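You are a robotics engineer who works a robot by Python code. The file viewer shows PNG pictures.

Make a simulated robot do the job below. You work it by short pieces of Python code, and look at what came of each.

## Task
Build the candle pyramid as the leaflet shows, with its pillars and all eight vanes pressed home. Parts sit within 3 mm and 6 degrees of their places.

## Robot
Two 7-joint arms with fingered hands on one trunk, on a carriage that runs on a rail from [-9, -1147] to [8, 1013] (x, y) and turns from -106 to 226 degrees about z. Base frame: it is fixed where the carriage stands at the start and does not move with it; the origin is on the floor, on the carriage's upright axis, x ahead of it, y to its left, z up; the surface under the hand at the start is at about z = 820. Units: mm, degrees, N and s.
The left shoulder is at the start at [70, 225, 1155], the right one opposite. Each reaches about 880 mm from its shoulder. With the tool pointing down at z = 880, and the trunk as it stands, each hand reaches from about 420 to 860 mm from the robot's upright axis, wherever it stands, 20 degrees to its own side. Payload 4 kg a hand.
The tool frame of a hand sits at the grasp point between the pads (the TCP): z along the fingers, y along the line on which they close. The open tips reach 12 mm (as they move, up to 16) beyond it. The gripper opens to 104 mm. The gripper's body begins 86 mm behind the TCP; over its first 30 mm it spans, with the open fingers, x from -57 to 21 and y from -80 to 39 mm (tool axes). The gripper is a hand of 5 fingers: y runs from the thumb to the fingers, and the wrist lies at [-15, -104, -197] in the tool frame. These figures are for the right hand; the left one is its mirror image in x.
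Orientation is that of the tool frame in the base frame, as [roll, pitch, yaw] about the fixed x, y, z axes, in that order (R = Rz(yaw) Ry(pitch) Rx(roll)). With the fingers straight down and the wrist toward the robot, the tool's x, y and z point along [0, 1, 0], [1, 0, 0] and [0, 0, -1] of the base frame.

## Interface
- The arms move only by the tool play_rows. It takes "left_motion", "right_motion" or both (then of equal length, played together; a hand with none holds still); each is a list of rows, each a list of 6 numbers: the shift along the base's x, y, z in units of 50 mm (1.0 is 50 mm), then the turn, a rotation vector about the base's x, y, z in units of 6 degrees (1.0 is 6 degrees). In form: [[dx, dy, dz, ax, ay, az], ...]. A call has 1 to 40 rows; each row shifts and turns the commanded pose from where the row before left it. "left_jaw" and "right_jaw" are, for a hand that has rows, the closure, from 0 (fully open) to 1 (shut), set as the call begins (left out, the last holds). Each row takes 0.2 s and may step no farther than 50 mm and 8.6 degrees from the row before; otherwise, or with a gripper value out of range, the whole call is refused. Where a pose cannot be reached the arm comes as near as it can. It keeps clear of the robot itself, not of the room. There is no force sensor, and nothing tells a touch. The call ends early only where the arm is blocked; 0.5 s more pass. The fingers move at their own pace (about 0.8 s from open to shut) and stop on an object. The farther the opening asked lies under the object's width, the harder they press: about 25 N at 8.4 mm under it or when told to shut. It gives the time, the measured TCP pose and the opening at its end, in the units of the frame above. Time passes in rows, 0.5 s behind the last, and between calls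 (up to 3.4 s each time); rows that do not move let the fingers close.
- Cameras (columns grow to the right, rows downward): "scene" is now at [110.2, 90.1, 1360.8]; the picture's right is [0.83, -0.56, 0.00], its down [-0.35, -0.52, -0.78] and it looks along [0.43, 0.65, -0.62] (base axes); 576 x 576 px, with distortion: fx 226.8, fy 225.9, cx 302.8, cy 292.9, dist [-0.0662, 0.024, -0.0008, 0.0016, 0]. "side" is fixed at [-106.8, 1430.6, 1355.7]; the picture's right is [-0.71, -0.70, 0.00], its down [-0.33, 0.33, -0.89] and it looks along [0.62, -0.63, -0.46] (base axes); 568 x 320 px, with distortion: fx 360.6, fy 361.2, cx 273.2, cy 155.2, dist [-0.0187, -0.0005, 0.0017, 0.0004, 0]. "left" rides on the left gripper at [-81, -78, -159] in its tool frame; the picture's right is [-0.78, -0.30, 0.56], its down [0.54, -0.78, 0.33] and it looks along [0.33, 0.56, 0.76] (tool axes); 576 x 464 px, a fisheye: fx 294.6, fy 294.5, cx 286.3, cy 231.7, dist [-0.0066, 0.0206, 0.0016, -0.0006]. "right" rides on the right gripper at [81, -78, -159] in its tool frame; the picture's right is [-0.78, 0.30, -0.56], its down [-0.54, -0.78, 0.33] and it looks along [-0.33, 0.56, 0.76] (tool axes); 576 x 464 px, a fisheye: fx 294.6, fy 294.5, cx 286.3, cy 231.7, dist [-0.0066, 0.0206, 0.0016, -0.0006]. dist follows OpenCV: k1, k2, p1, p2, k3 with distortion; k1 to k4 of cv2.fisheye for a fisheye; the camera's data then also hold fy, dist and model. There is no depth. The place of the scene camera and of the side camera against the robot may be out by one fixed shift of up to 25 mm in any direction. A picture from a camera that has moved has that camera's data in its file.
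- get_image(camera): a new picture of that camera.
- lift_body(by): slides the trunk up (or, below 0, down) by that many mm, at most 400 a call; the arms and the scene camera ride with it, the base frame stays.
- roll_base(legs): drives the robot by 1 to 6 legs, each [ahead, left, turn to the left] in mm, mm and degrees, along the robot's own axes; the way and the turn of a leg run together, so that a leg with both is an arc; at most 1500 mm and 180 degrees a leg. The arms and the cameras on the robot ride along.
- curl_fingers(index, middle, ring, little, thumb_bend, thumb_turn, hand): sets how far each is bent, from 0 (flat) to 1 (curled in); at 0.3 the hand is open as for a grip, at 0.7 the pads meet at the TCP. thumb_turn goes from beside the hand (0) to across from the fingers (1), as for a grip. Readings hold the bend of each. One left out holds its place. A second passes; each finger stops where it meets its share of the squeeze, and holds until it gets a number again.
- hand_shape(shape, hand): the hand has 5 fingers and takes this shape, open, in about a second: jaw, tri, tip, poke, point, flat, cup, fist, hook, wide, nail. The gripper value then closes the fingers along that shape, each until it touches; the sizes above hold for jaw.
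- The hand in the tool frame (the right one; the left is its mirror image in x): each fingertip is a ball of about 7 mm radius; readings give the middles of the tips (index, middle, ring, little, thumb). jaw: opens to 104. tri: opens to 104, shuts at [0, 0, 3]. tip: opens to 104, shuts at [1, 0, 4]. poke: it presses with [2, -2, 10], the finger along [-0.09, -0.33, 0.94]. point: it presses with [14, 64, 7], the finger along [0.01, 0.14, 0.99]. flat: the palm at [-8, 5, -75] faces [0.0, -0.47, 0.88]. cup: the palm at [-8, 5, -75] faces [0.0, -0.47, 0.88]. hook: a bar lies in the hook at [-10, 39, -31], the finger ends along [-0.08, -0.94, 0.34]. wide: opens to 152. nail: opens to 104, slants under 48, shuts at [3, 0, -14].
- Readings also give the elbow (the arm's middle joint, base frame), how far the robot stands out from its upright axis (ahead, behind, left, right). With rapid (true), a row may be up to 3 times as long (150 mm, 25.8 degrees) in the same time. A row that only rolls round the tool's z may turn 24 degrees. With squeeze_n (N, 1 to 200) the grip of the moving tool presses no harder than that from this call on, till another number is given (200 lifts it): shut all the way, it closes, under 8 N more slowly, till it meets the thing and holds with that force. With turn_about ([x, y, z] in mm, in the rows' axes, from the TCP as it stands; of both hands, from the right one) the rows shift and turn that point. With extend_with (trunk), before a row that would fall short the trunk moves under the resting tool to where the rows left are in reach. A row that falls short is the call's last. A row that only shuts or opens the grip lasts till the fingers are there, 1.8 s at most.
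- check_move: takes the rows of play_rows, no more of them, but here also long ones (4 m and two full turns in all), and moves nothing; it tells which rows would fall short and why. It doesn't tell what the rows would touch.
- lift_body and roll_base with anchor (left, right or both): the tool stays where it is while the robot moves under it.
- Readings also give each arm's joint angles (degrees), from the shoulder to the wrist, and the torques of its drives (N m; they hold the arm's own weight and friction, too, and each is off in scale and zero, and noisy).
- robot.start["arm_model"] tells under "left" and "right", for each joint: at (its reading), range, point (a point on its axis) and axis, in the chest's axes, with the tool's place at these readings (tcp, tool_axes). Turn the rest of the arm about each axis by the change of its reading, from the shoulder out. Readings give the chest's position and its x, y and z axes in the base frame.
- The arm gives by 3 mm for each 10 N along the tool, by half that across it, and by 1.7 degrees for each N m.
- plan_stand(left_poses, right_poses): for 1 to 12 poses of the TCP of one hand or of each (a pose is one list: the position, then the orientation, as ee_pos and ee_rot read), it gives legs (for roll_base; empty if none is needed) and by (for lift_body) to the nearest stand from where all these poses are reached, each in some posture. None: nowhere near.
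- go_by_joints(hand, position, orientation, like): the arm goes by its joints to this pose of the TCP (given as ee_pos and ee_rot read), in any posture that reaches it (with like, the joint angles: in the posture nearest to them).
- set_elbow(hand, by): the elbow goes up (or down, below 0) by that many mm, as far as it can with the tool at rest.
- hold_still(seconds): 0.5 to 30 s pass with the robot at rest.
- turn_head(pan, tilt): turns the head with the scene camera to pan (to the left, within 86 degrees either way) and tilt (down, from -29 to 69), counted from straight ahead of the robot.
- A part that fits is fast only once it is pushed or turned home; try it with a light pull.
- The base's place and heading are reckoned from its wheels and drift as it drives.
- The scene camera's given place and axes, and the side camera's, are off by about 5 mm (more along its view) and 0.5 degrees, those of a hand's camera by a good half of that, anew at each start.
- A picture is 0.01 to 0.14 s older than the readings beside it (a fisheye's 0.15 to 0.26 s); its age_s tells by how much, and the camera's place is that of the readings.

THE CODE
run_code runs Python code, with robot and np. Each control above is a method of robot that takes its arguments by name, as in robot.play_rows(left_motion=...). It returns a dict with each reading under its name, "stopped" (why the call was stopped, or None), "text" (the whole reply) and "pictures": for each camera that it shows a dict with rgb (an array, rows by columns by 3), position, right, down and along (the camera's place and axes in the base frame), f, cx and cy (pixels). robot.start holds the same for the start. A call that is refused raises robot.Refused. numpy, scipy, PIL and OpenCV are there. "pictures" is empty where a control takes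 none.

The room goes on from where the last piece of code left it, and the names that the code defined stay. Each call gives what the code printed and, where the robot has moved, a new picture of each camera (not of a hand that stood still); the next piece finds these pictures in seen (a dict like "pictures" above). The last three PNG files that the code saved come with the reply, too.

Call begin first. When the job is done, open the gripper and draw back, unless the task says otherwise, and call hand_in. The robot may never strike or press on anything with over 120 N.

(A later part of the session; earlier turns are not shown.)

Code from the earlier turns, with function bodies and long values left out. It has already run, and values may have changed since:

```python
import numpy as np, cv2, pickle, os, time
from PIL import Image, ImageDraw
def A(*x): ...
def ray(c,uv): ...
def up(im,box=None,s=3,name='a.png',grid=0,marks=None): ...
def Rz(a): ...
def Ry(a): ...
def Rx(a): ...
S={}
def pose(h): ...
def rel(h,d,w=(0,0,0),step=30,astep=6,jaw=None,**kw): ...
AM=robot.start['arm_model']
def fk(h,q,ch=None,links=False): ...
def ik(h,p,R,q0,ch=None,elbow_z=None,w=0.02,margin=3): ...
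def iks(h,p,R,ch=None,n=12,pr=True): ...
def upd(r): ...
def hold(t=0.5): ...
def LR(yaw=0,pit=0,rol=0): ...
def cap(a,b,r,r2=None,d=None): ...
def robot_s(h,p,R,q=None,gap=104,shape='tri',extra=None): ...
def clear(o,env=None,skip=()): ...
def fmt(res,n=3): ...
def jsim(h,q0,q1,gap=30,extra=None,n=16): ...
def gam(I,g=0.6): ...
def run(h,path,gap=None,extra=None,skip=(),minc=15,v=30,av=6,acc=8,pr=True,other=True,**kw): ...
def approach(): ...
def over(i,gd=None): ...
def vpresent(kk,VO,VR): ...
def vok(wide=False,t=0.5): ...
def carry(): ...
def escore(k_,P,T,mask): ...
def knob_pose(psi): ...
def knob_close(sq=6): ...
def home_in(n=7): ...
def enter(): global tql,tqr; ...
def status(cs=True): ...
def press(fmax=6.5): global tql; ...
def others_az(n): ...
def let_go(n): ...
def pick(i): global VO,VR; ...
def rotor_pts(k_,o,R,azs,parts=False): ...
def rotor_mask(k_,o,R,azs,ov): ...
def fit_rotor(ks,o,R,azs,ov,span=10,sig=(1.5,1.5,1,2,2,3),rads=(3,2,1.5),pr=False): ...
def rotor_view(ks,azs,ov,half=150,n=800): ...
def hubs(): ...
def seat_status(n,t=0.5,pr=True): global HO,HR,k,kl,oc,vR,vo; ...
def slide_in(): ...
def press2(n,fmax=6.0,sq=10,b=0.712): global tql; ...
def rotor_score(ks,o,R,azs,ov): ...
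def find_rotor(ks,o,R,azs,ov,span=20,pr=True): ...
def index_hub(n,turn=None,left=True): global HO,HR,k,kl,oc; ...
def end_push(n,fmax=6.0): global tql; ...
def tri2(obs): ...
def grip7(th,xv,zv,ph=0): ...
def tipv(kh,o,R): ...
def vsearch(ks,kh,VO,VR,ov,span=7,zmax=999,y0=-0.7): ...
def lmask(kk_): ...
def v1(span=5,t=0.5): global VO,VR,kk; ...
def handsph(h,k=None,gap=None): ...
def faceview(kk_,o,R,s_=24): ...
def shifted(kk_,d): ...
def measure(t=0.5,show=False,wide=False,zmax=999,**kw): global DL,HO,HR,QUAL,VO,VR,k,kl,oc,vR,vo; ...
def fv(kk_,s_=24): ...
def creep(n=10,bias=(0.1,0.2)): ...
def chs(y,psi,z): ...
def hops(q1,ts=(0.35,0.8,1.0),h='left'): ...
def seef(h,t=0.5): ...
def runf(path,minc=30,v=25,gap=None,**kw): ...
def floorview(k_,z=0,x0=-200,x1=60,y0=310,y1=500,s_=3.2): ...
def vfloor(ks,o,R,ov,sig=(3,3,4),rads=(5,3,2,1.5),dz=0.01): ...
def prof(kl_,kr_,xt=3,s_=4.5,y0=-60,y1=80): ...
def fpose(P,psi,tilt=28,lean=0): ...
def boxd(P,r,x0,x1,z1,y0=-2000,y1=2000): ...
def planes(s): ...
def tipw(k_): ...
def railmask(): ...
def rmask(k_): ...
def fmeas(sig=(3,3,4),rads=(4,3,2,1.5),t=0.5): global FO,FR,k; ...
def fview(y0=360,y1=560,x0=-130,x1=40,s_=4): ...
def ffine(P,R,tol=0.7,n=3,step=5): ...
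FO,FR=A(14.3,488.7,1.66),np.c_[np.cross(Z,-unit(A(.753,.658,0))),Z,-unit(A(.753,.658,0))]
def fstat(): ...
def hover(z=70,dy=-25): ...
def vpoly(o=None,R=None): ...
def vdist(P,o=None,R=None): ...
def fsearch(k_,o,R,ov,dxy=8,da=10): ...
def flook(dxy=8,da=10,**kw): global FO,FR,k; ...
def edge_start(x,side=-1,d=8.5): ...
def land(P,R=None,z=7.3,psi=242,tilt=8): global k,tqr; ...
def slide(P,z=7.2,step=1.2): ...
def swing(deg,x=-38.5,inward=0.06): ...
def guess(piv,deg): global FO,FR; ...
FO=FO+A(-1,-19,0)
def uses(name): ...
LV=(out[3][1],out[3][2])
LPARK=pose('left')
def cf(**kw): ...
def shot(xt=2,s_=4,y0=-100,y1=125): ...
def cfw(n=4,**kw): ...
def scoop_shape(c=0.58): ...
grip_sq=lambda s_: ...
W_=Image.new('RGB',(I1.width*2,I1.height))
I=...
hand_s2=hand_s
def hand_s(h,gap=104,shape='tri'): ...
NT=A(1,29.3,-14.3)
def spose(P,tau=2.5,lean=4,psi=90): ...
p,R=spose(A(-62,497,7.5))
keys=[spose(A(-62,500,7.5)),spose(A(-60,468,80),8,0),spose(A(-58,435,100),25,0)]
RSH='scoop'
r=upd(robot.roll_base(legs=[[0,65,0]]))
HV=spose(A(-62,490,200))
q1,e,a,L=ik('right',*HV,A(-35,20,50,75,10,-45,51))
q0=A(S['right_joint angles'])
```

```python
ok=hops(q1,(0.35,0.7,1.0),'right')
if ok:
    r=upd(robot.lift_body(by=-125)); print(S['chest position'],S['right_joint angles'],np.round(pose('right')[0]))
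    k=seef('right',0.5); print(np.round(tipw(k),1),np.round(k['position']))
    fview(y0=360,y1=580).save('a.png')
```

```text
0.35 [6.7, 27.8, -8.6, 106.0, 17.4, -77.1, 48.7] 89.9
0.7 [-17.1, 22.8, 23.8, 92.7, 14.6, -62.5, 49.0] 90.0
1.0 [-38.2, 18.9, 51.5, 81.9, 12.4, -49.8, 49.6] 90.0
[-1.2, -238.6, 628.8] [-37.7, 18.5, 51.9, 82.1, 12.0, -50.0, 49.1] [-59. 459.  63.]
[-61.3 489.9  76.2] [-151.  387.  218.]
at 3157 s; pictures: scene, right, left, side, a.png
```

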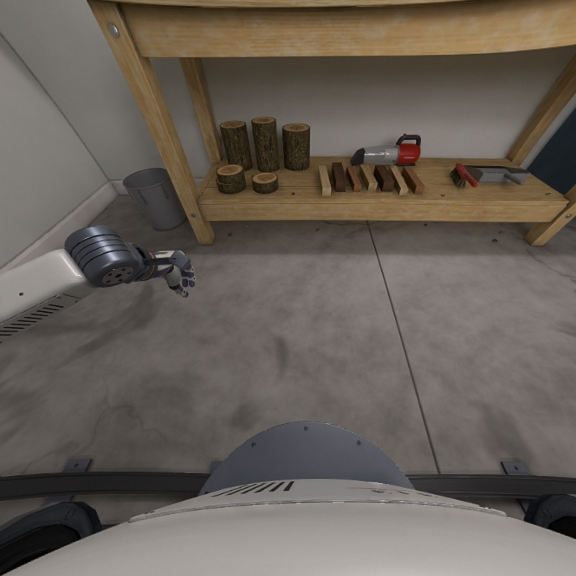

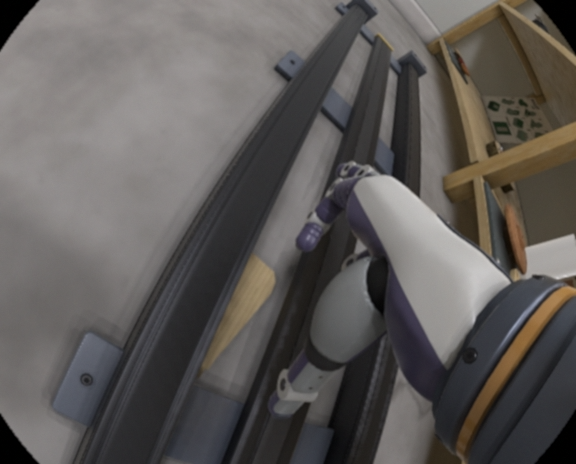

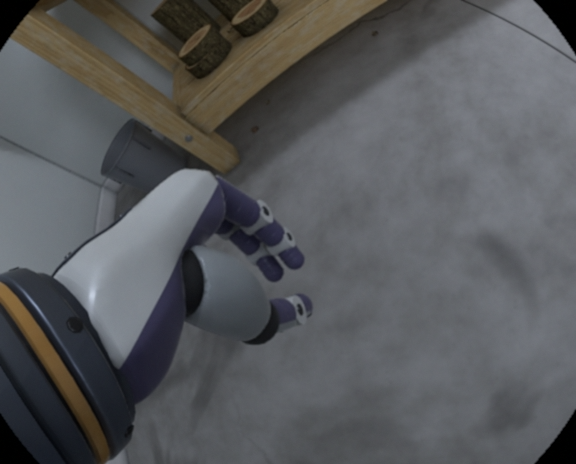

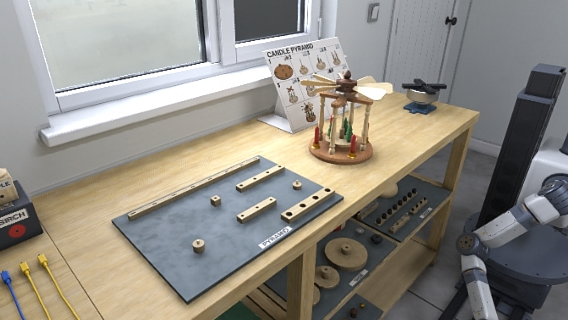

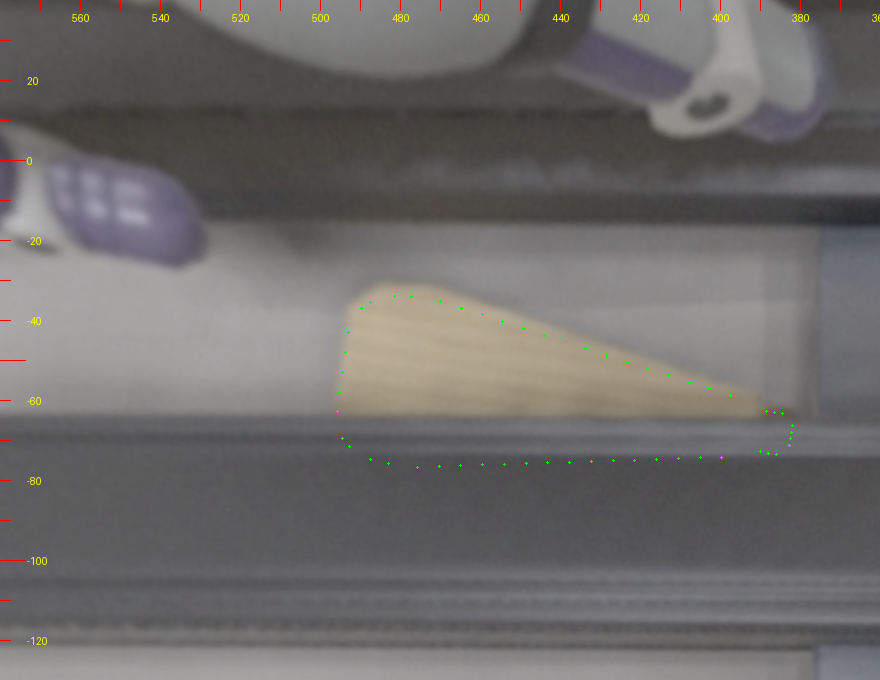

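```python
FO=FO+A(2.7,0.7,0); DX=1.0; SLY=375
NT=A(S['right_fingertips'][0]); RS=spose(A(0,0,0))[1]
runf([spose(A(-60,512,60)),spose(A(-60,512,18))],minc=2)
k=ffine(A(-60,512,15),RS,n=3)
def alltips(k_=None):
    k_=k_ or seef('right',0); return np.round(A(S['right_fingertips'])[[0,1,4]]@k_['R'].T+k_['p'],1).tolist()
rel('right',(0,0,-3),step=1.5); k=seef('right'); tqr=list(S['right_joint torques']); fstat(); print(alltips())
fview(y0=360,y1=580).save('a.png')
```

```text
[-58. 481.  47.] q [-35.  22.  51.  74.  13. -46.  48.] mg 29  elb [ 93. 129. 368.] | fing-rail 18; mid-rail 29; thumb-strip 30
[-58. 481.   5.] q [-31.  23.  49.  64.  11. -39.  48.] mg 33  elb [ 69. 132. 357.] | fing-rail 5; thumb-strip 8; fing-floor 10
ffine 2 [-59.7 512.   14.8] err [-0.3  0.   0.2]
tip [-60.1 512.6  10.9] F [ 0.   0.6 -1.1] [0.9, 29.9, -14.7]
[[-60.1, 512.6, 10.9], [-47.1, 589.3, 13.6], [-38.9, 408.7, 11.3]]
at 3163 s; pictures: scene, right, side, a.png
```

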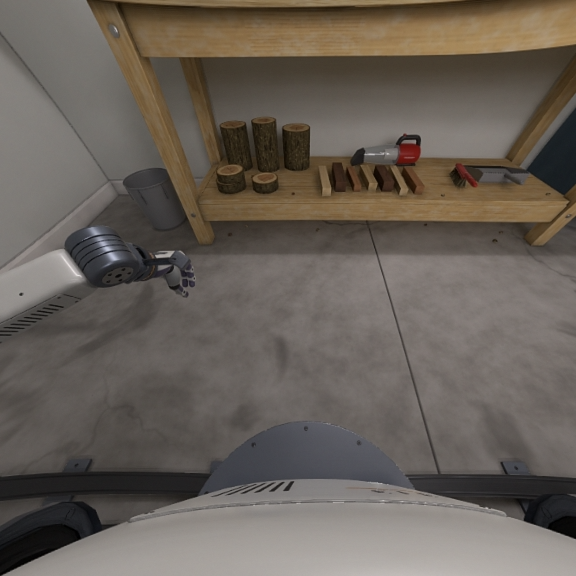

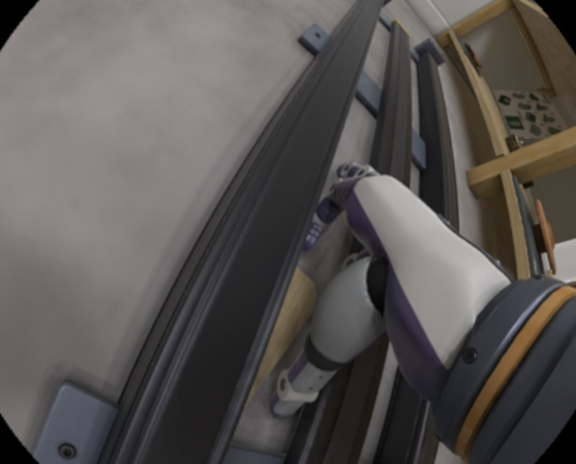

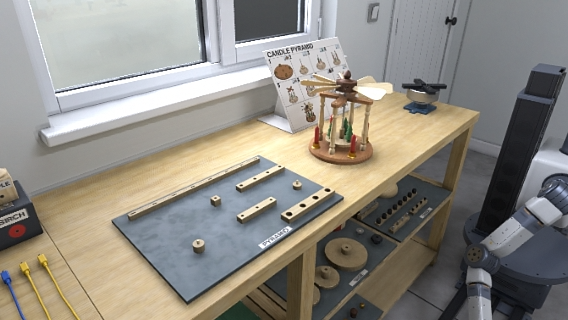

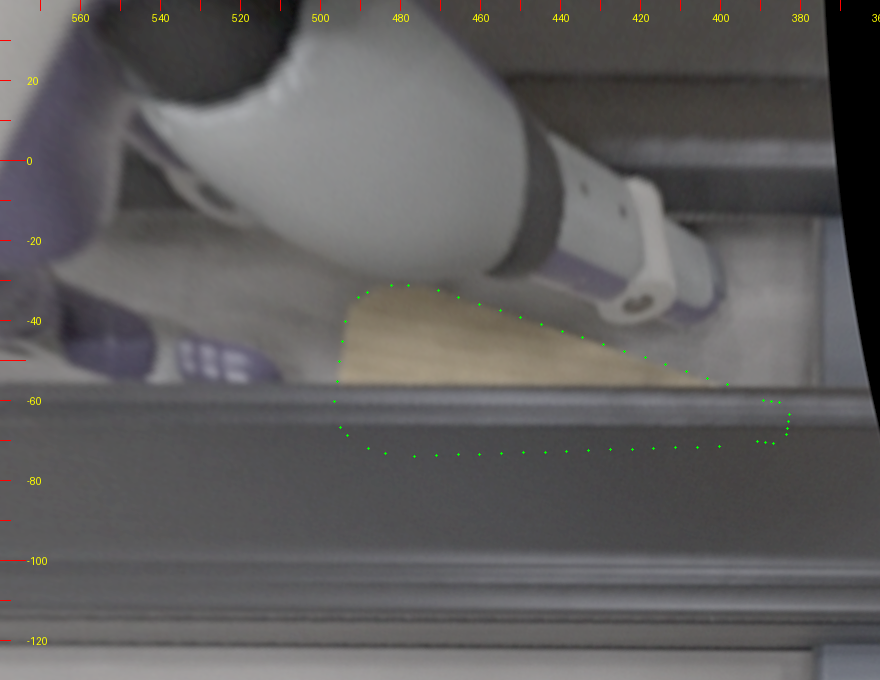

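```python
for i in range(7):
    rel('right',(0,0,-0.7),step=1); t_,F_=fstat(); print('   ',S['right_fingertips'][1],S['right_fingertips'][4])
    if F_[2]<-3.2 or t_[2]<5.5: break
```

```text
tip [-59.7 512.5   9.7] F [-0.1  0.2  0.2] [0.9, 29.9, -14.7]
    [-11.7, 106.5, -19.8] [-20.9, -73.8, -9.3]
tip [-59.7 512.6   9.8] F [-0.1  0.3 -0.7] [0.9, 29.9, -14.7]
    [-11.7, 106.5, -19.8] [-20.9, -73.8, -9.3]
tip [-60.  511.6   8.8] F [-0.1  0.3 -0.2] [0.9, 29.9, -14.7]
    [-11.7, 106.5, -19.8] [-20.9, -73.8, -9.3]
tip [-60.5 512.5   8. ] F [-0.3  0.6 -1.2] [0.9, 29.9, -14.7]
    [-11.7, 106.5, -19.8] [-20.9, -73.8, -9.3]
tip [-60.6 511.    8. ] F [-1.4  0.5 -3.8] [1.6, 27.6, -15.0]
    [-11.7, 106.5, -19.8] [-20.9, -73.8, -9.3]
at 3168 s; pictures: scene, right, side
```

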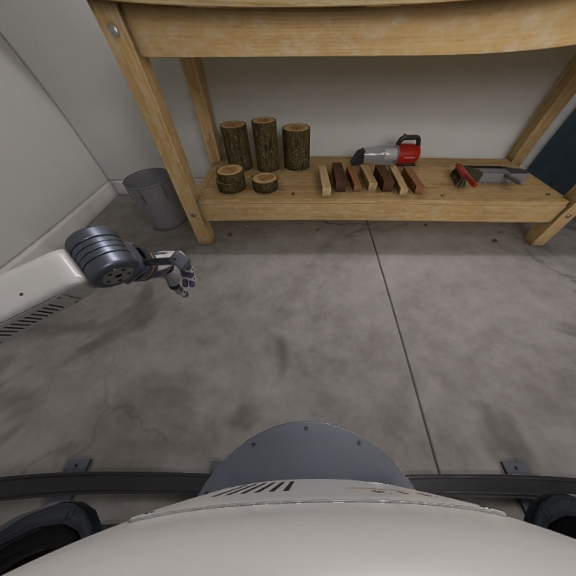

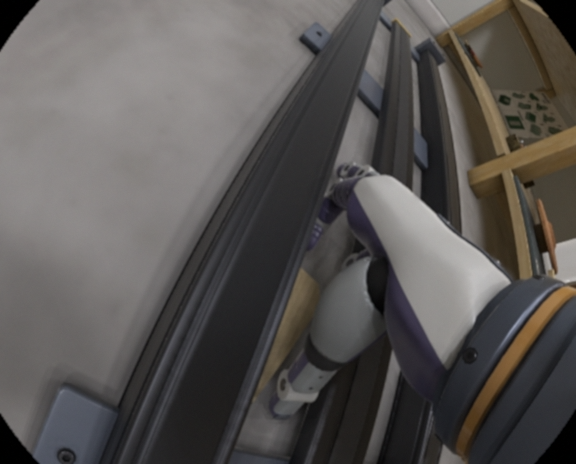

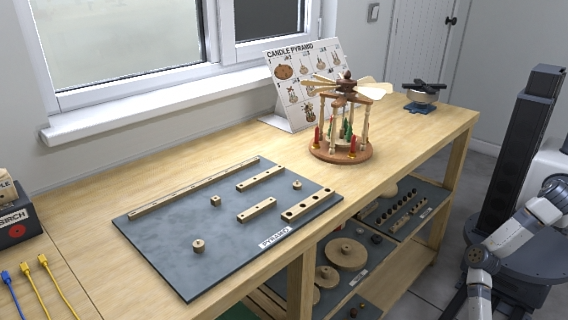

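```python
def fwd(d,dz=0,dx=0):
    rel('right',(dx,-d,dz),step=1.0); t_,F_=fstat(); return t_,F_
fwd(3,0.2)
for i in range(3): fwd(3)
k=seef('right',0.5); fview(y0=360,y1=580).save('a.png'); print(alltips())
```

```text
tip [-59.8 507.8   7.6] F [ 0.7 -1.1 -3. ] [1.2, 28.4, -14.2]
tip [-59.8 504.4   7.1] F [ 0.1 -1.5 -2.6] [1.2, 28.4, -14.2]
tip [-60.  502.1   8. ] F [ 0.3 -1.9 -2.4] [1.2, 28.4, -14.2]
tip [-59.8 500.2   7.1] F [ 0.  -2.1 -2.1] [0.9, 29.8, -14.2]
[[-59.5, 499.8, 6.5], [-47.0, 577.1, 10.4], [-38.7, 396.4, 7.9]]
at 3174 s; pictures: scene, right, side, a.png
```

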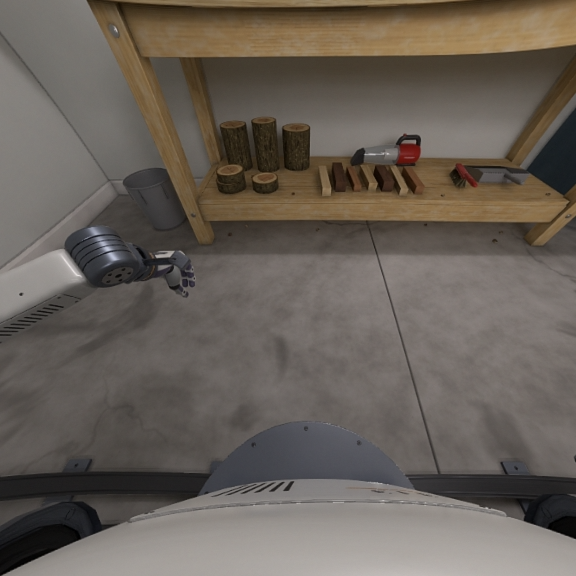

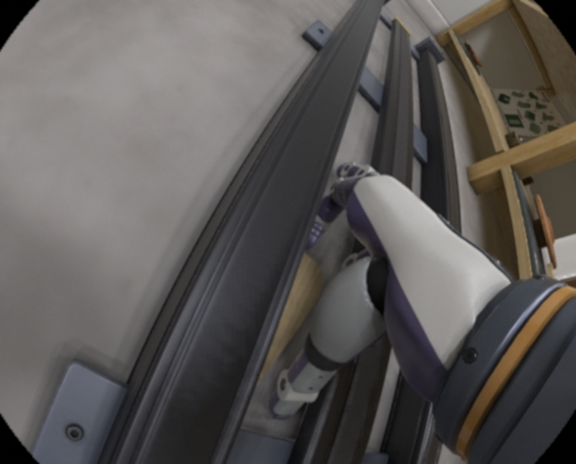

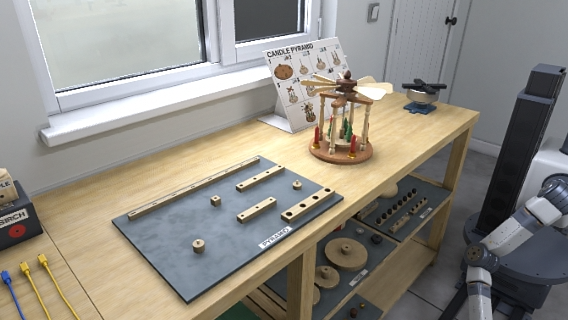

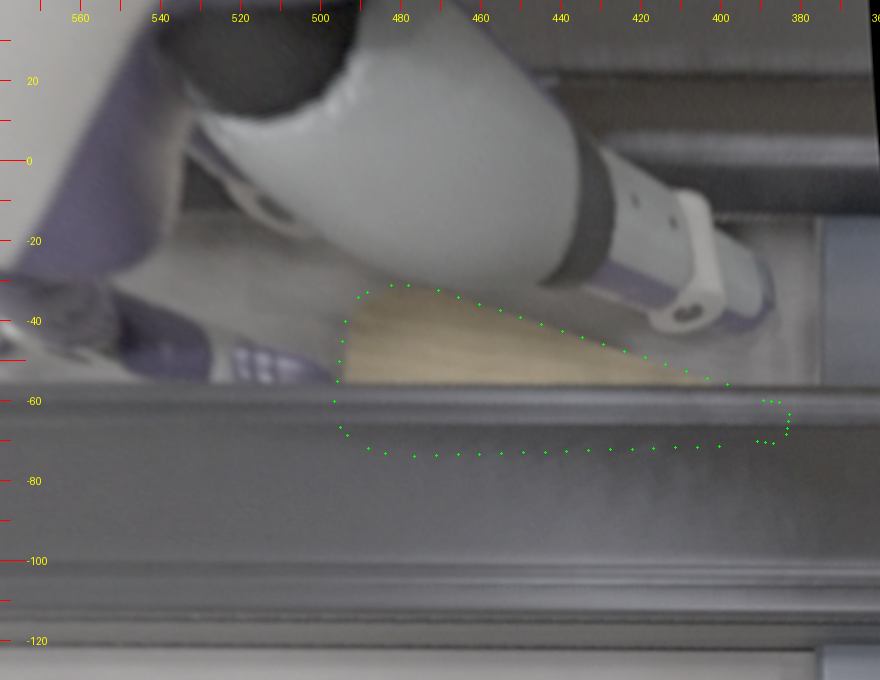

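```python
for i in range(8):
    t_,F_=fwd(1.8 if i<4 else 1.0)
    if F_[1]<-5.0 or t_[1]<488: break
k=seef('right',0.5); fview(y0=360,y1=580).save('a.png'); print(alltips(),S['right_fingertips'])
```

```text
tip [-60.7 499.2   6.5] F [ 0.4 -2.  -2. ] [1.2, 30.0, -13.9]
tip [-60.1 496.7   7.7] F [ 0.1 -2.3 -2.1] [0.9, 29.5, -14.2]
tip [-61.  496.    6.9] F [ 0.3 -2.  -2.3] [2.0, 30.5, -13.7]
tip [-61.  492.1   6.7] F [ 0.2 -1.7 -2.5] [1.2, 28.8, -13.6]
tip [-60.7 491.6   7.7] F [ 0.2 -2.4 -2. ] [0.7, 29.5, -14.2]
tip [-60.8 491.2   7.6] F [ 0.2 -2.3 -2.4] [0.7, 29.5, -14.2]
tip [-60.8 490.5   7.6] F [ 0.3 -2.6 -1.8] [0.7, 29.5, -14.2]
tip [-60.6 488.7   7.9] F [ 0.4 -2.6 -2.7] [0.7, 29.5, -14.2]
[[-60.6, 488.7, 7.9], [-47.9, 565.7, 11.2], [-39.7, 385.1, 8.6]] [[0.7, 29.5, -14.2], [-11.7, 106.5, -19.8], [-24.0, -9.2, -62.5], [-35.7, -9.2, -66.6], [-20.9, -73.8, -9.3]]
at 3183 s; pictures: scene, right, side, a.png
```

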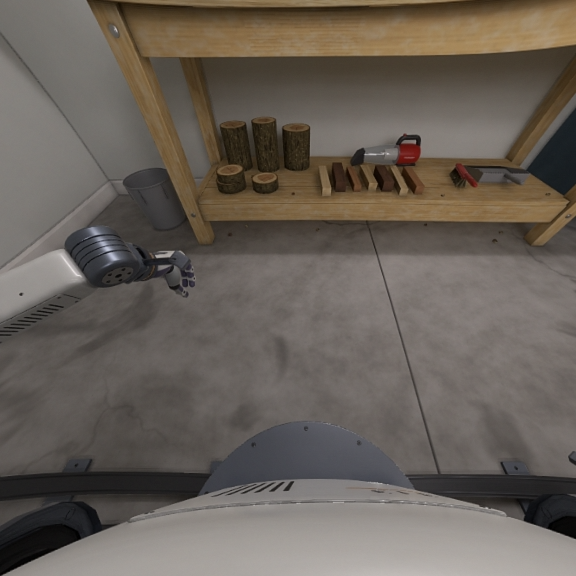

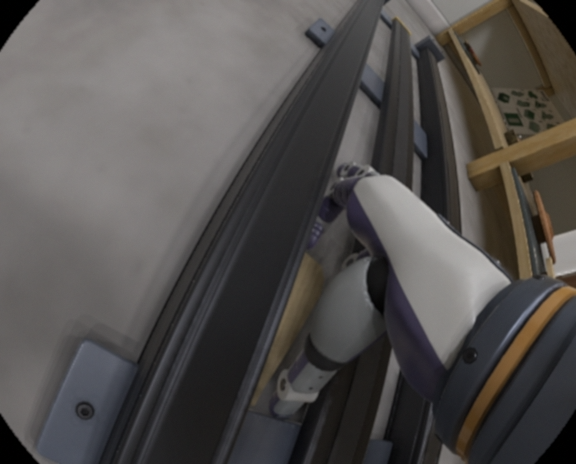

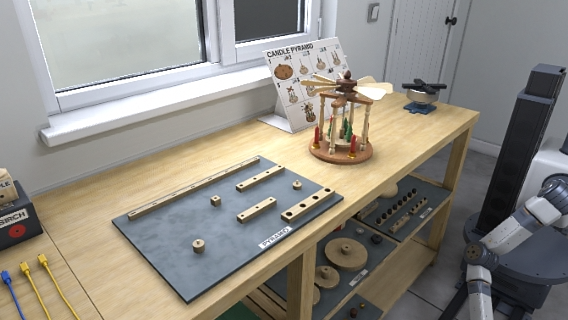

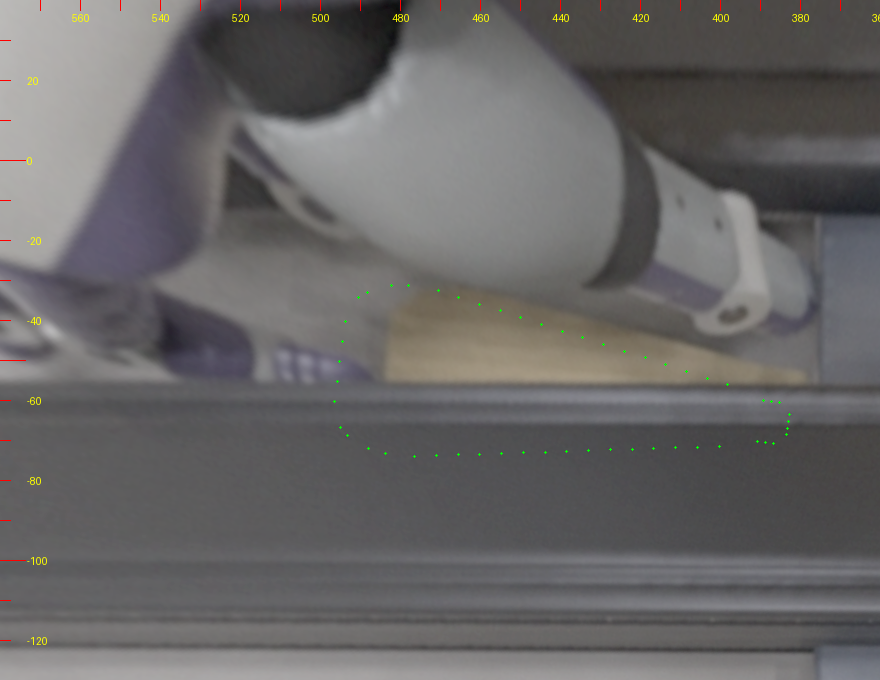

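```python
I=floorview(k,2.8,-70,-20,355,415,14); J_=up(gam(Image.fromarray(k['rgb']).crop((220,360,320,450)),0.6),8) if True else None
W_=Image.new('RGB',(I.width+J_.width,max(I.height,J_.height))); W_.paste(I,(0,0)); W_.paste(J_,(I.width,0)); W_.save('a.png')
```

```text
Traceback (most recent call last):
  File "code440", line 1, in <module>
    I=floorview(k,2.8,-70,-20,355,415,14); J_=up(gam(Image.fromarray(k['rgb']).crop((220,360,320,450)),0.6),8) if True else None
                                              ~~^^^^^^^^^^^^^^^^^^^^^^^^^^^^^^^^^^^^^^^^^^^^^^^^^^^^^^^^^^^^^^
TypeError: 'int' object is not iterable
at 3183 s; pictures: none, as the robot has not moved
```

```python
def zoom(k_,box,s_=8,g=0.6): return gam(Image.fromarray(k_['rgb']).crop(box),g).resize(((box[2]-box[0])*s_,(box[3]-box[1])*s_),Image.BICUBIC)
def side2(*Is):
    W_=Image.new('RGB',(sum(I.width for I in Is),max(I.height for I in Is))); x=0
    for I in Is: W_.paste(I,(x,0)); x+=I.width
    return W_
side2(floorview(k,2.8,-70,-20,355,415,14),zoom(k,(220,360,320,450))).save('a.png')
```

```text
at 3183 s; pictures: a.png
```

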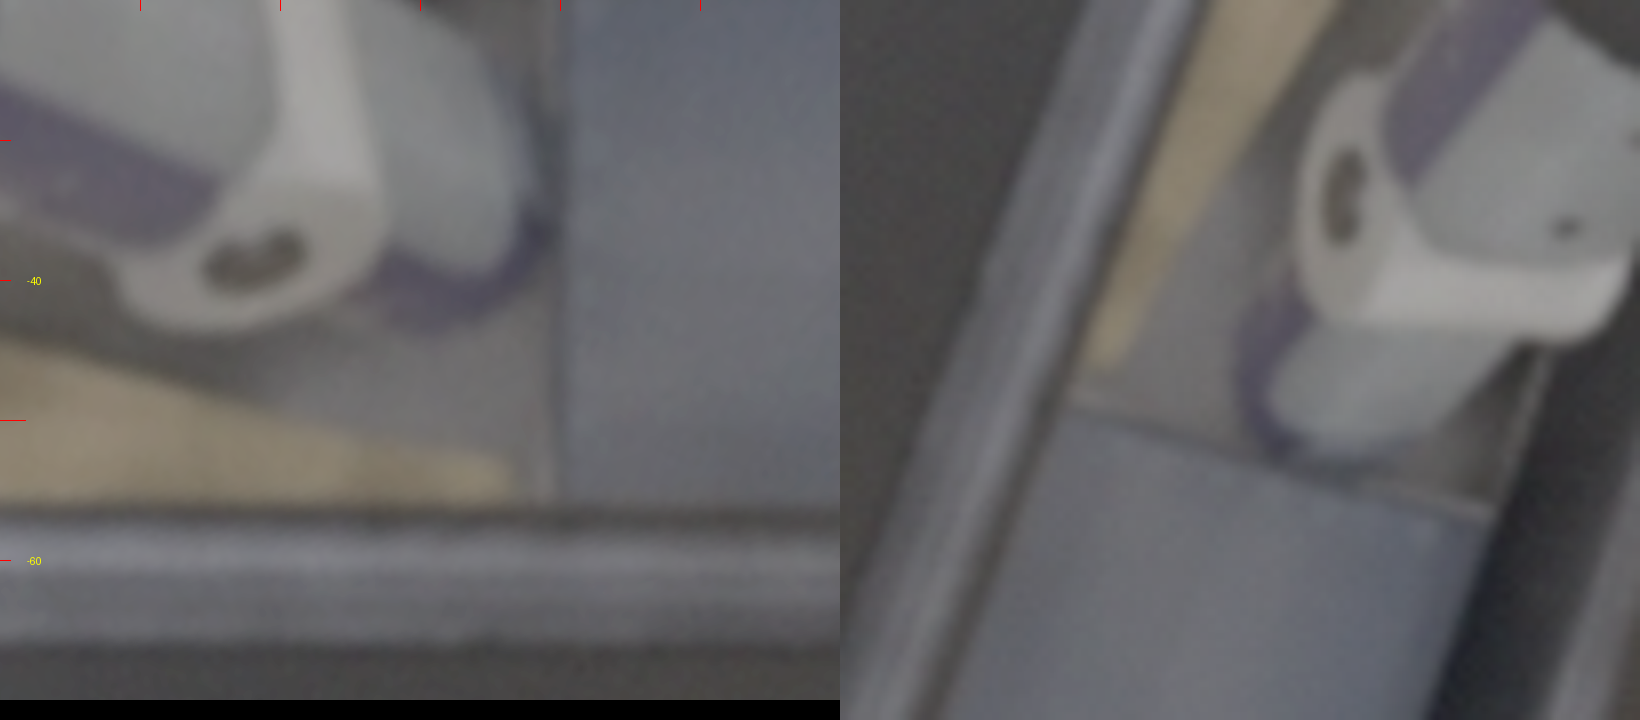

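```python
rel('right',(0,4,1),step=1.5); rel('right',(0,8,70),step=8)
runf([spose(A(30,500,85))],minc=15)
k=seef('right',0.5); FO=FO+A(-1.5,-11.5,0); FR=Rz(5)@FR
side2(fview(y0=340,y1=520,x0=-110,x1=0,s_=5),floorview(k,2.8,-85,-35,355,405,11)).save('a.png')
```

```text
[ 32. 469.  72.] q [-47.  17.  57.  78.  23. -42.  41.] mg 19  elb [150. 104. 401.] | thumb-strip 47; thumb-rail2 47; fing-strip 47
at 3188 s; pictures: scene, right, side, a.png
```

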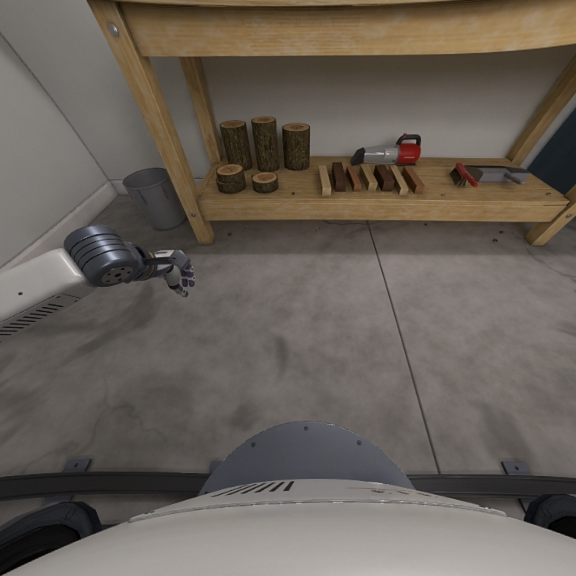

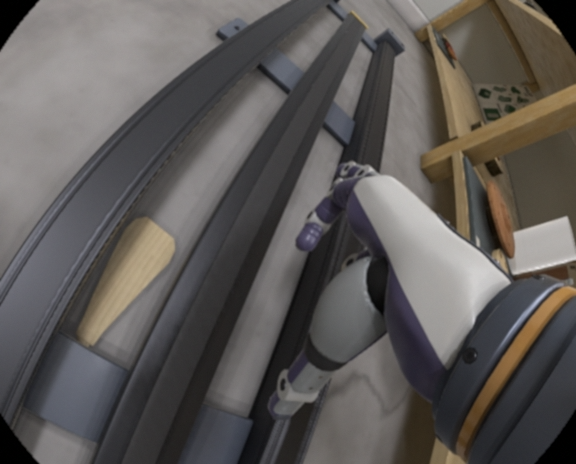

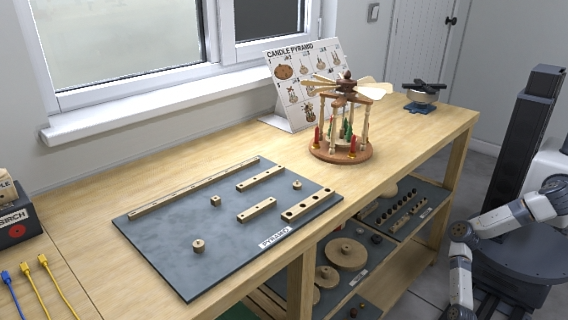

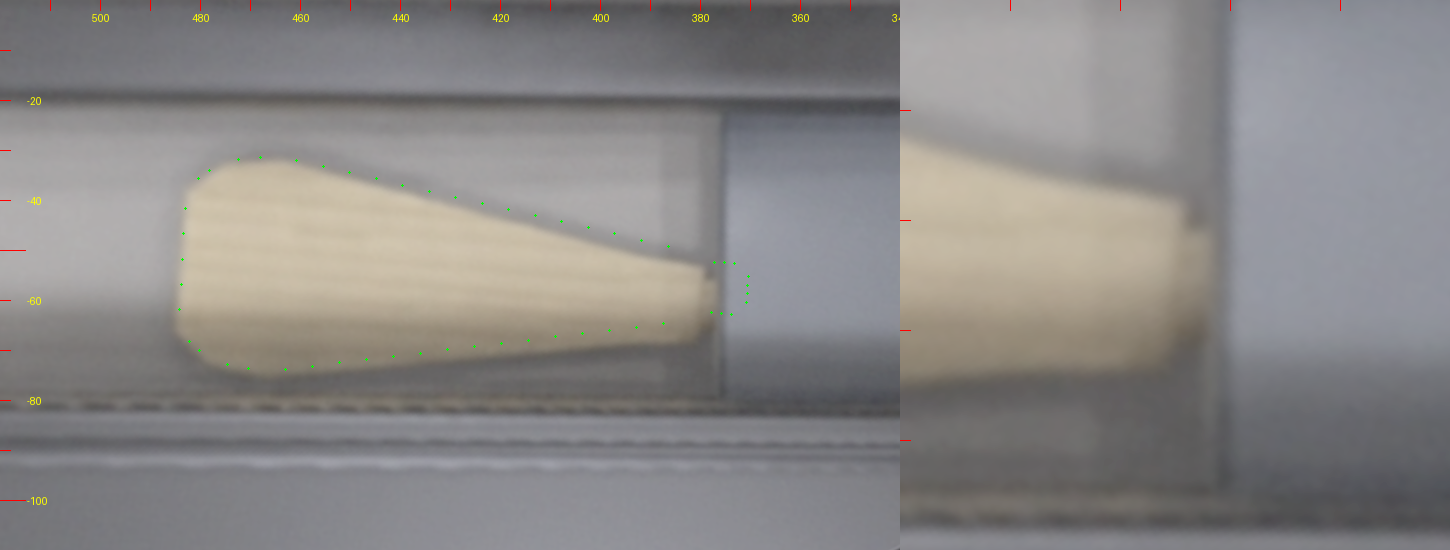

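```python
ov=np.vstack([rmask(k)])
FO,FR=vfloor([k],FO+A(-1,0,0),Rz(-1.5)@FR,np.vstack([ov,[[-60,y_,6,9] for y_ in (368,360)]]),sig=(2,2,3),rads=(3,2,1.5))
print('vane end',np.round(FO,1),'tip',np.round(FO+FR[:,2]*113.2,1),'dir %.1f'%np.degrees(np.arctan2(-FR[1,2],-FR[0,2])))
fview(y0=340,y1=520,x0=-110,x1=0,s_=5).save('a.png')
cfw(thumb_turn=1.0,thumb_bend=0.0); cfw(thumb_turn=1.0,thumb_bend=0.06); cfw(thumb_turn=1.0,thumb_bend=0.12); cfw(thumb_turn=1.0,thumb_bend=0.0)
```

```text
fit [ 0.29  0.11 -0.3  -0.  ] sd [0.12 0.19 0.18 0.01] n 44 med 0.15
vane end [-52.1 483.6   1.7] tip [-61.7 370.8   1.7] dir 85.1
{'thumb_turn': 1.0, 'thumb_bend': 0.0} [[0.7, 29.4, -14.3], [-11.7, 106.5, -19.8], [-24.0, -9.2, -62.5], [-35.7, -9.2, -66.6], [1.8, -78.0, -7.2]] [0.63, 0.0, 1.0, 1.0, 0.01, 0.95]
  -> [[0.7, 29.4, -14.3], [-11.7, 106.5, -19.8], [-24.0, -9.2, -62.5], [-35.7, -9.2, -66.6], [1.8, -78.0, -7.2]] [0.63, 0.0, 1.0, 1.0, 0.01, 0.95]
{'thumb_turn': 1.0, 'thumb_bend': 0.06} [[0.7, 29.4, -14.3], [-11.7, 106.5, -19.8], [-24.0, -9.2, -62.5], [-35.7, -9.2, -66.6], [1.4, -76.5, -5.6]] [0.63, 0.0, 1.0, 1.0, 0.08, 0.96]
  -> [[0.7, 29.4, -14.3], [-11.7, 106.5, -19.8], [-24.0, -9.2, -62.5], [-35.7, -9.2, -66.6], [1.4, -76.5, -5.6]] [0.63, 0.0, 1.0, 1.0, 0.08, 0.96]
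{'thumb_turn': 1.0, 'thumb_bend': 0.12} [[0.7, 29.4, -14.3], [-11.7, 106.5, -19.8], [-24.0, -9.2, -62.5], [-35.7, -9.2, -66.6], [1.0, -74.3, -4.7]] [0.63, 0.0, 1.0, 1.0, 0.09, 0.96]
  -> [[0.7, 29.4, -14.3], [-11.7, 106.5, -19.8], [-24.0, -9.2, -62.5], [-35.7, -9.2, -66.6], [1.0, -74.3, -4.7]] [0.63, 0.0, 1.0, 1.0, 0.1, 0.96]
{'thumb_turn': 1.0, 'thumb_bend': 0.0} [[0.7, 29.4, -14.3], [-11.7, 106.5, -19.8], [-24.0, -9.2, -62.5], [-35.7, -9.2, -66.6], [1.5, -78.6, -8.4]] [0.63, 0.0, 1.0, 1.0, 0.02, 0.95]
  -> [[0.7, 29.4, -14.3], [-11.7, 106.5, -19.8], [-24.0, -9.2, -62.5], [-35.7, -9.2, -66.6], [1.5, -78.6, -8.4]] [0.63, 0.0, 1.0, 1.0, 0.02, 0.95]
at 3194 s; pictures: scene, side, a.png
```

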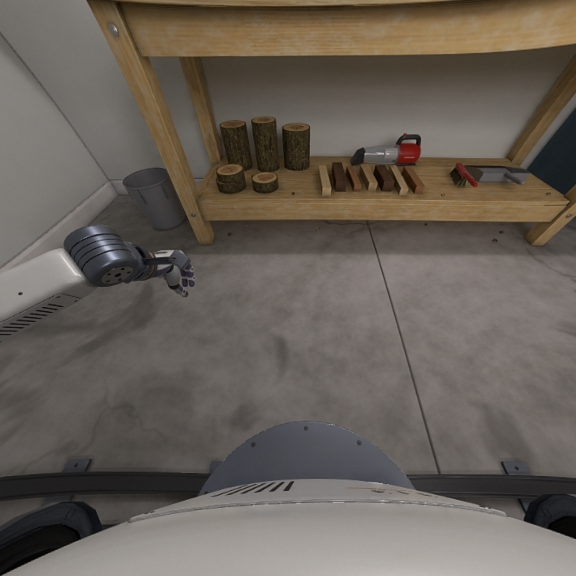

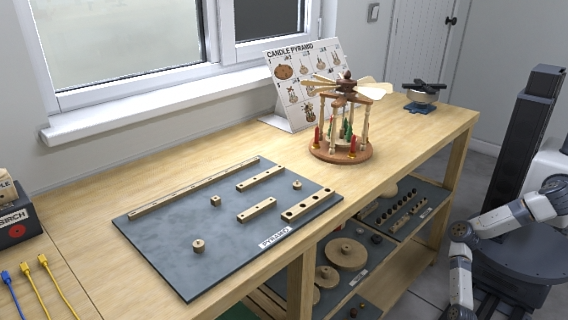

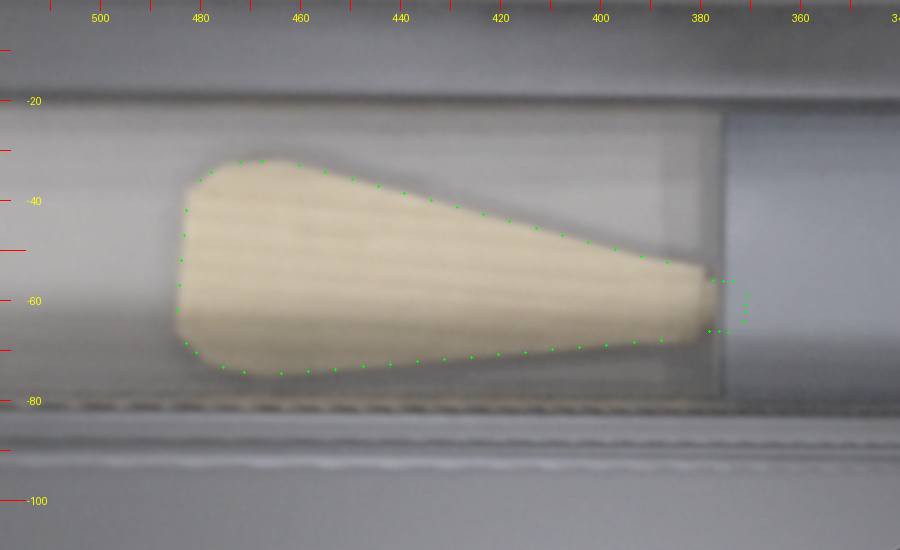

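```python
rel('right',(0,0,20),step=10)
scoop_shape(0.63); cfw(middle=0.0,thumb_bend=0.0)
NT=A(S['right_fingertips'][0])
def tipsat(p,R): return np.round(A(S['right_fingertips'])[[0,1,4]]@R.T+p,1).tolist()
for tau in (3.2,3.8):
  for psi in (78,79):
    p,R=spose(A(-60.5,488.7,7.8),tau,4,psi); print(tau,psi,tipsat(p,R),fmt(clear(robot_s('right',p,R,None,45,'tri')),7))
```

```text
[[1.0, 26.9, -14.5], [-9.1, -3.9, -47.0], [-25.2, -7.9, -54.9], [-37.2, -8.3, -62.6], [1.0, -26.8, -15.0]]
{'thumb_bend': 0.0, 'middle': 0.0, 'ring': 1.0, 'little': 1.0} [[1.5, 27.8, -14.8], [-8.8, 6.6, -22.2], [-25.6, -8.3, -62.2], [-36.2, -10.1, -67.0], [-14.0, -62.8, -5.2]] [0.64, 0.78, 0.99, 1.0, 0.01, 1.0]
  -> [[1.3, 25.5, -13.8], [-11.2, 102.9, -17.2], [-25.6, -8.3, -62.2], [-36.2, -10.1, -67.0], [-15.5, -75.6, -9.2]] [0.65, 0.02, 0.99, 1.0, 0.0, 1.0]
{'middle': 0.0, 'thumb_bend': 0.0} [[1.3, 25.5, -13.8], [-10.8, 108.8, -20.4], [-25.6, -8.3, -62.2], [-36.2, -10.1, -67.0], [-15.5, -75.6, -9.2]] [0.65, 0.0, 0.99, 1.0, 0.0, 1.0]
  -> [[1.3, 25.5, -13.8], [-10.8, 108.8, -20.4], [-25.6, -8.3, -62.2], [-36.2, -10.1, -67.0], [-15.5, -75.6, -9.2]] [0.65, 0.0, 0.99, 1.0, 0.0, 1.0]
3.2 78 [[-60.5, 488.7, 7.8], [-31.5, 567.9, 10.6], [-65.2, 386.2, 10.0]] thumb-rail -1; fing-floor 1; mid-strip 2; thumb-floor 3; mid-floor 3; thumb-sleeper 5; ring-strip 8
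3.2 79 [[-60.5, 488.7, 7.8], [-32.8, 568.4, 10.6], [-63.4, 386.2, 10.0]] thumb-rail -0; fing-floor 1; thumb-floor 3; mid-strip 3; mid-floor 3; thumb-sleeper 5; ring-strip 8
3.8 78 [[-60.5, 488.7, 7.8], [-31.4, 567.9, 9.7], [-65.3, 386.3, 11.1]] thumb-rail -1; fing-floor 0; mid-strip 2; mid-floor 3; thumb-floor 4; thumb-sleeper 5; ring-strip 8
3.8 79 [[-60.5, 488.7, 7.8], [-32.8, 568.4, 9.7], [-63.5, 386.2, 11.1]] thumb-rail 0; fing-floor 0; mid-floor 3; mid-strip 3; thumb-floor 4; thumb-sleeper 5; ring-strip 8
at 3206 s; pictures: scene, right, side
```

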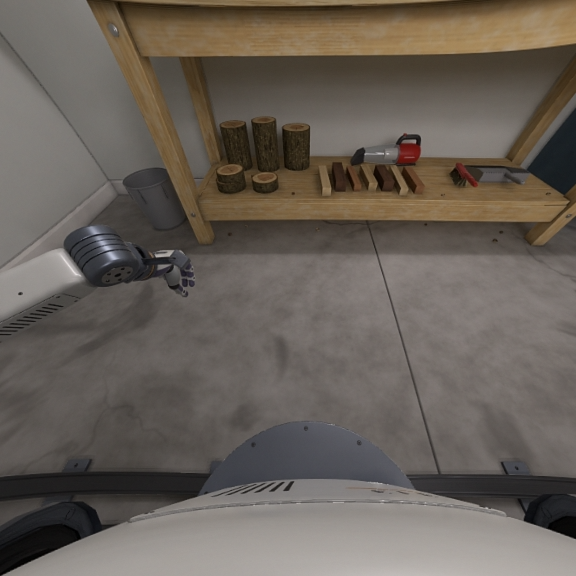

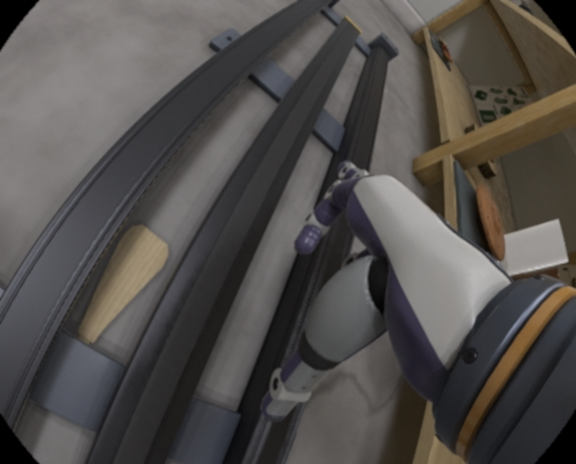

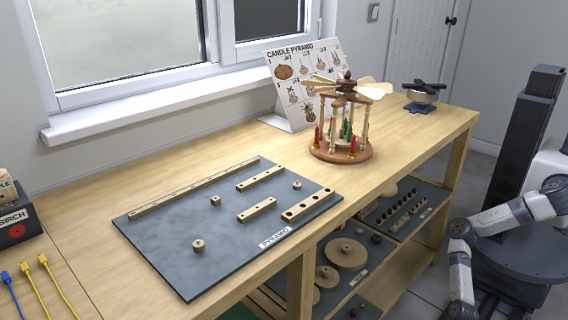

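```python
k=seef('right',0)
def tool_at(k_,uv,zt):
    c=k_['R'].T@(A(k_['position'])-k_['p']); d=k_['R'].T@ray(k_,A(uv)); return np.round(c+d*(zt-c[2])/d[2],1)
print(tool_at(k,(317,356),-56),tool_at(k,(300,346),-56),tool_at(k,(333,369),-56),'IP',tool_at(k,(285,393),-26),tool_at(k,(275,385),-26),'tip',tool_at(k,(275,408),-9))
zoom(k,(240,300,380,440),6).save('a.png')
```

```text
[  0.2 -50.7 -56. ] [ 10.5 -49.7 -56. ] [-10.8 -53.4 -56. ] IP [-10.  -68.4 -26. ] [ -2.6 -66.1 -26. ] tip [-18.2 -77.5  -9. ]
at 3206 s; pictures: a.png
```

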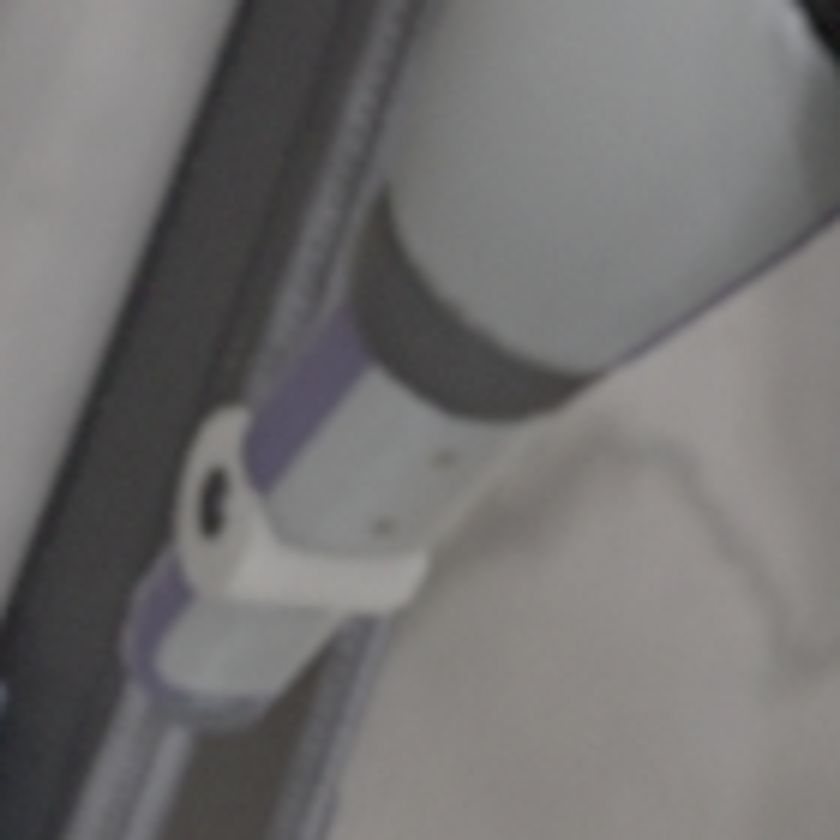

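```python
def hand_s(h,gap=104,shape='tri'):
    o=hand_s2(h,gap,shape)
    if h=='right' and RSH=='scoop':
        ch=lambda L:np.vstack([cap(a[:3],b[:3],a[3],b[3]) for a,b in zip(L[:-1],L[1:])])
        o['fing']=ch([(1.3,25.5,-14,7.3),(2,42,-20,7.5),(4,55,-45,8.5),(6,31,-86,10)])
        o['mid']=ch([(-11,108,-20,7),(-11,91,-32,7.3),(-10.5,73,-53,8.3),(-10,33,-86,10)])
        o['ring']=np.vstack([ch([(-26,28,-86,9),(-26,16,-37,7.8),(-25,-10,-45,7),(-25,-10,-62,7)]),ch([(-42,28,-86,9),(-40,14,-44,7.8),(-38,-9,-51,7),(-37,-10,-67,7)])])
        o['thumb']=ch([(-15.5,-75.6,-9,7.3),(-11,-68,-26,9.5),(-1,-51,-56,10.5),(5,-35,-95,18)])
    return o
SP=(3.9,1.5,81.2); RS=spose(A(0,0,0),*SP)[1]
p,R=spose(A(-59.5,488.7,7.8),*SP); print(tipsat(p,R),fmt(clear(robot_s('right',p,R,None,45,'tri')),7))
runf([spose(A(-58,496,90),*SP),spose(A(-58.5,496,50),*SP)],minc=5)
k=ffine(A(-58.8,496,45),RS,n=2)
runf([spose(A(-59,496,18),*SP)],minc=1.5,v=8)
k=ffine(A(-59.3,495,14),RS,n=3)
rel('right',(0,0,-2.5),step=1.5); k=seef('right'); tqr=list(S['right_joint torques']); fstat(); print(alltips())
fview(y0=360,y1=540,x0=-100,x1=10,s_=5).save('a.png')
```

```text
[[-59.5, 488.7, 7.8], [-34.8, 569.4, 9.0], [-58.4, 386.2, 10.5]] fing-floor 1; thumb-rail 1; mid-floor 2; thumb-floor 3; thumb-sleeper 4; mid-strip 5; ring-strip 5
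[-60. 470.  78.] q [-36.  20.  55.  82.  13. -56.  54.] mg 20  elb [100. 117. 366.] | fing-rail 45; thumb-rail 47; elbow-table 52
[-61. 470.  38.] q [-32.  20.  53.  74.  10. -50.  55.] mg 32  elb [ 83. 118. 356.] | fing-rail 14; thumb-rail 16; mid-strip 20
ffine 2 [-59.1 496.8  44.7] err [ 0.3 -0.8  0.3]
[-61. 470.   6.] q [-29.  20.  52.  67.   8. -45.  55.] mg 36  elb [ 65. 119. 347.] | mid-strip 4; thumb-rail 5; fing-floor 11
ffine 3 [-59.7 495.9  13.3] err [ 0.4 -0.9  0.7]
tip [-59.6 495.7  11.1] F [ 0.3  0.3 -0.2] [1.3, 25.5, -13.8]
[[-59.6, 495.7, 11.1], [-34.3, 576.2, 12.5], [-59.3, 393.1, 13.5]]
at 3217 s; pictures: scene, right, side, a.png
```

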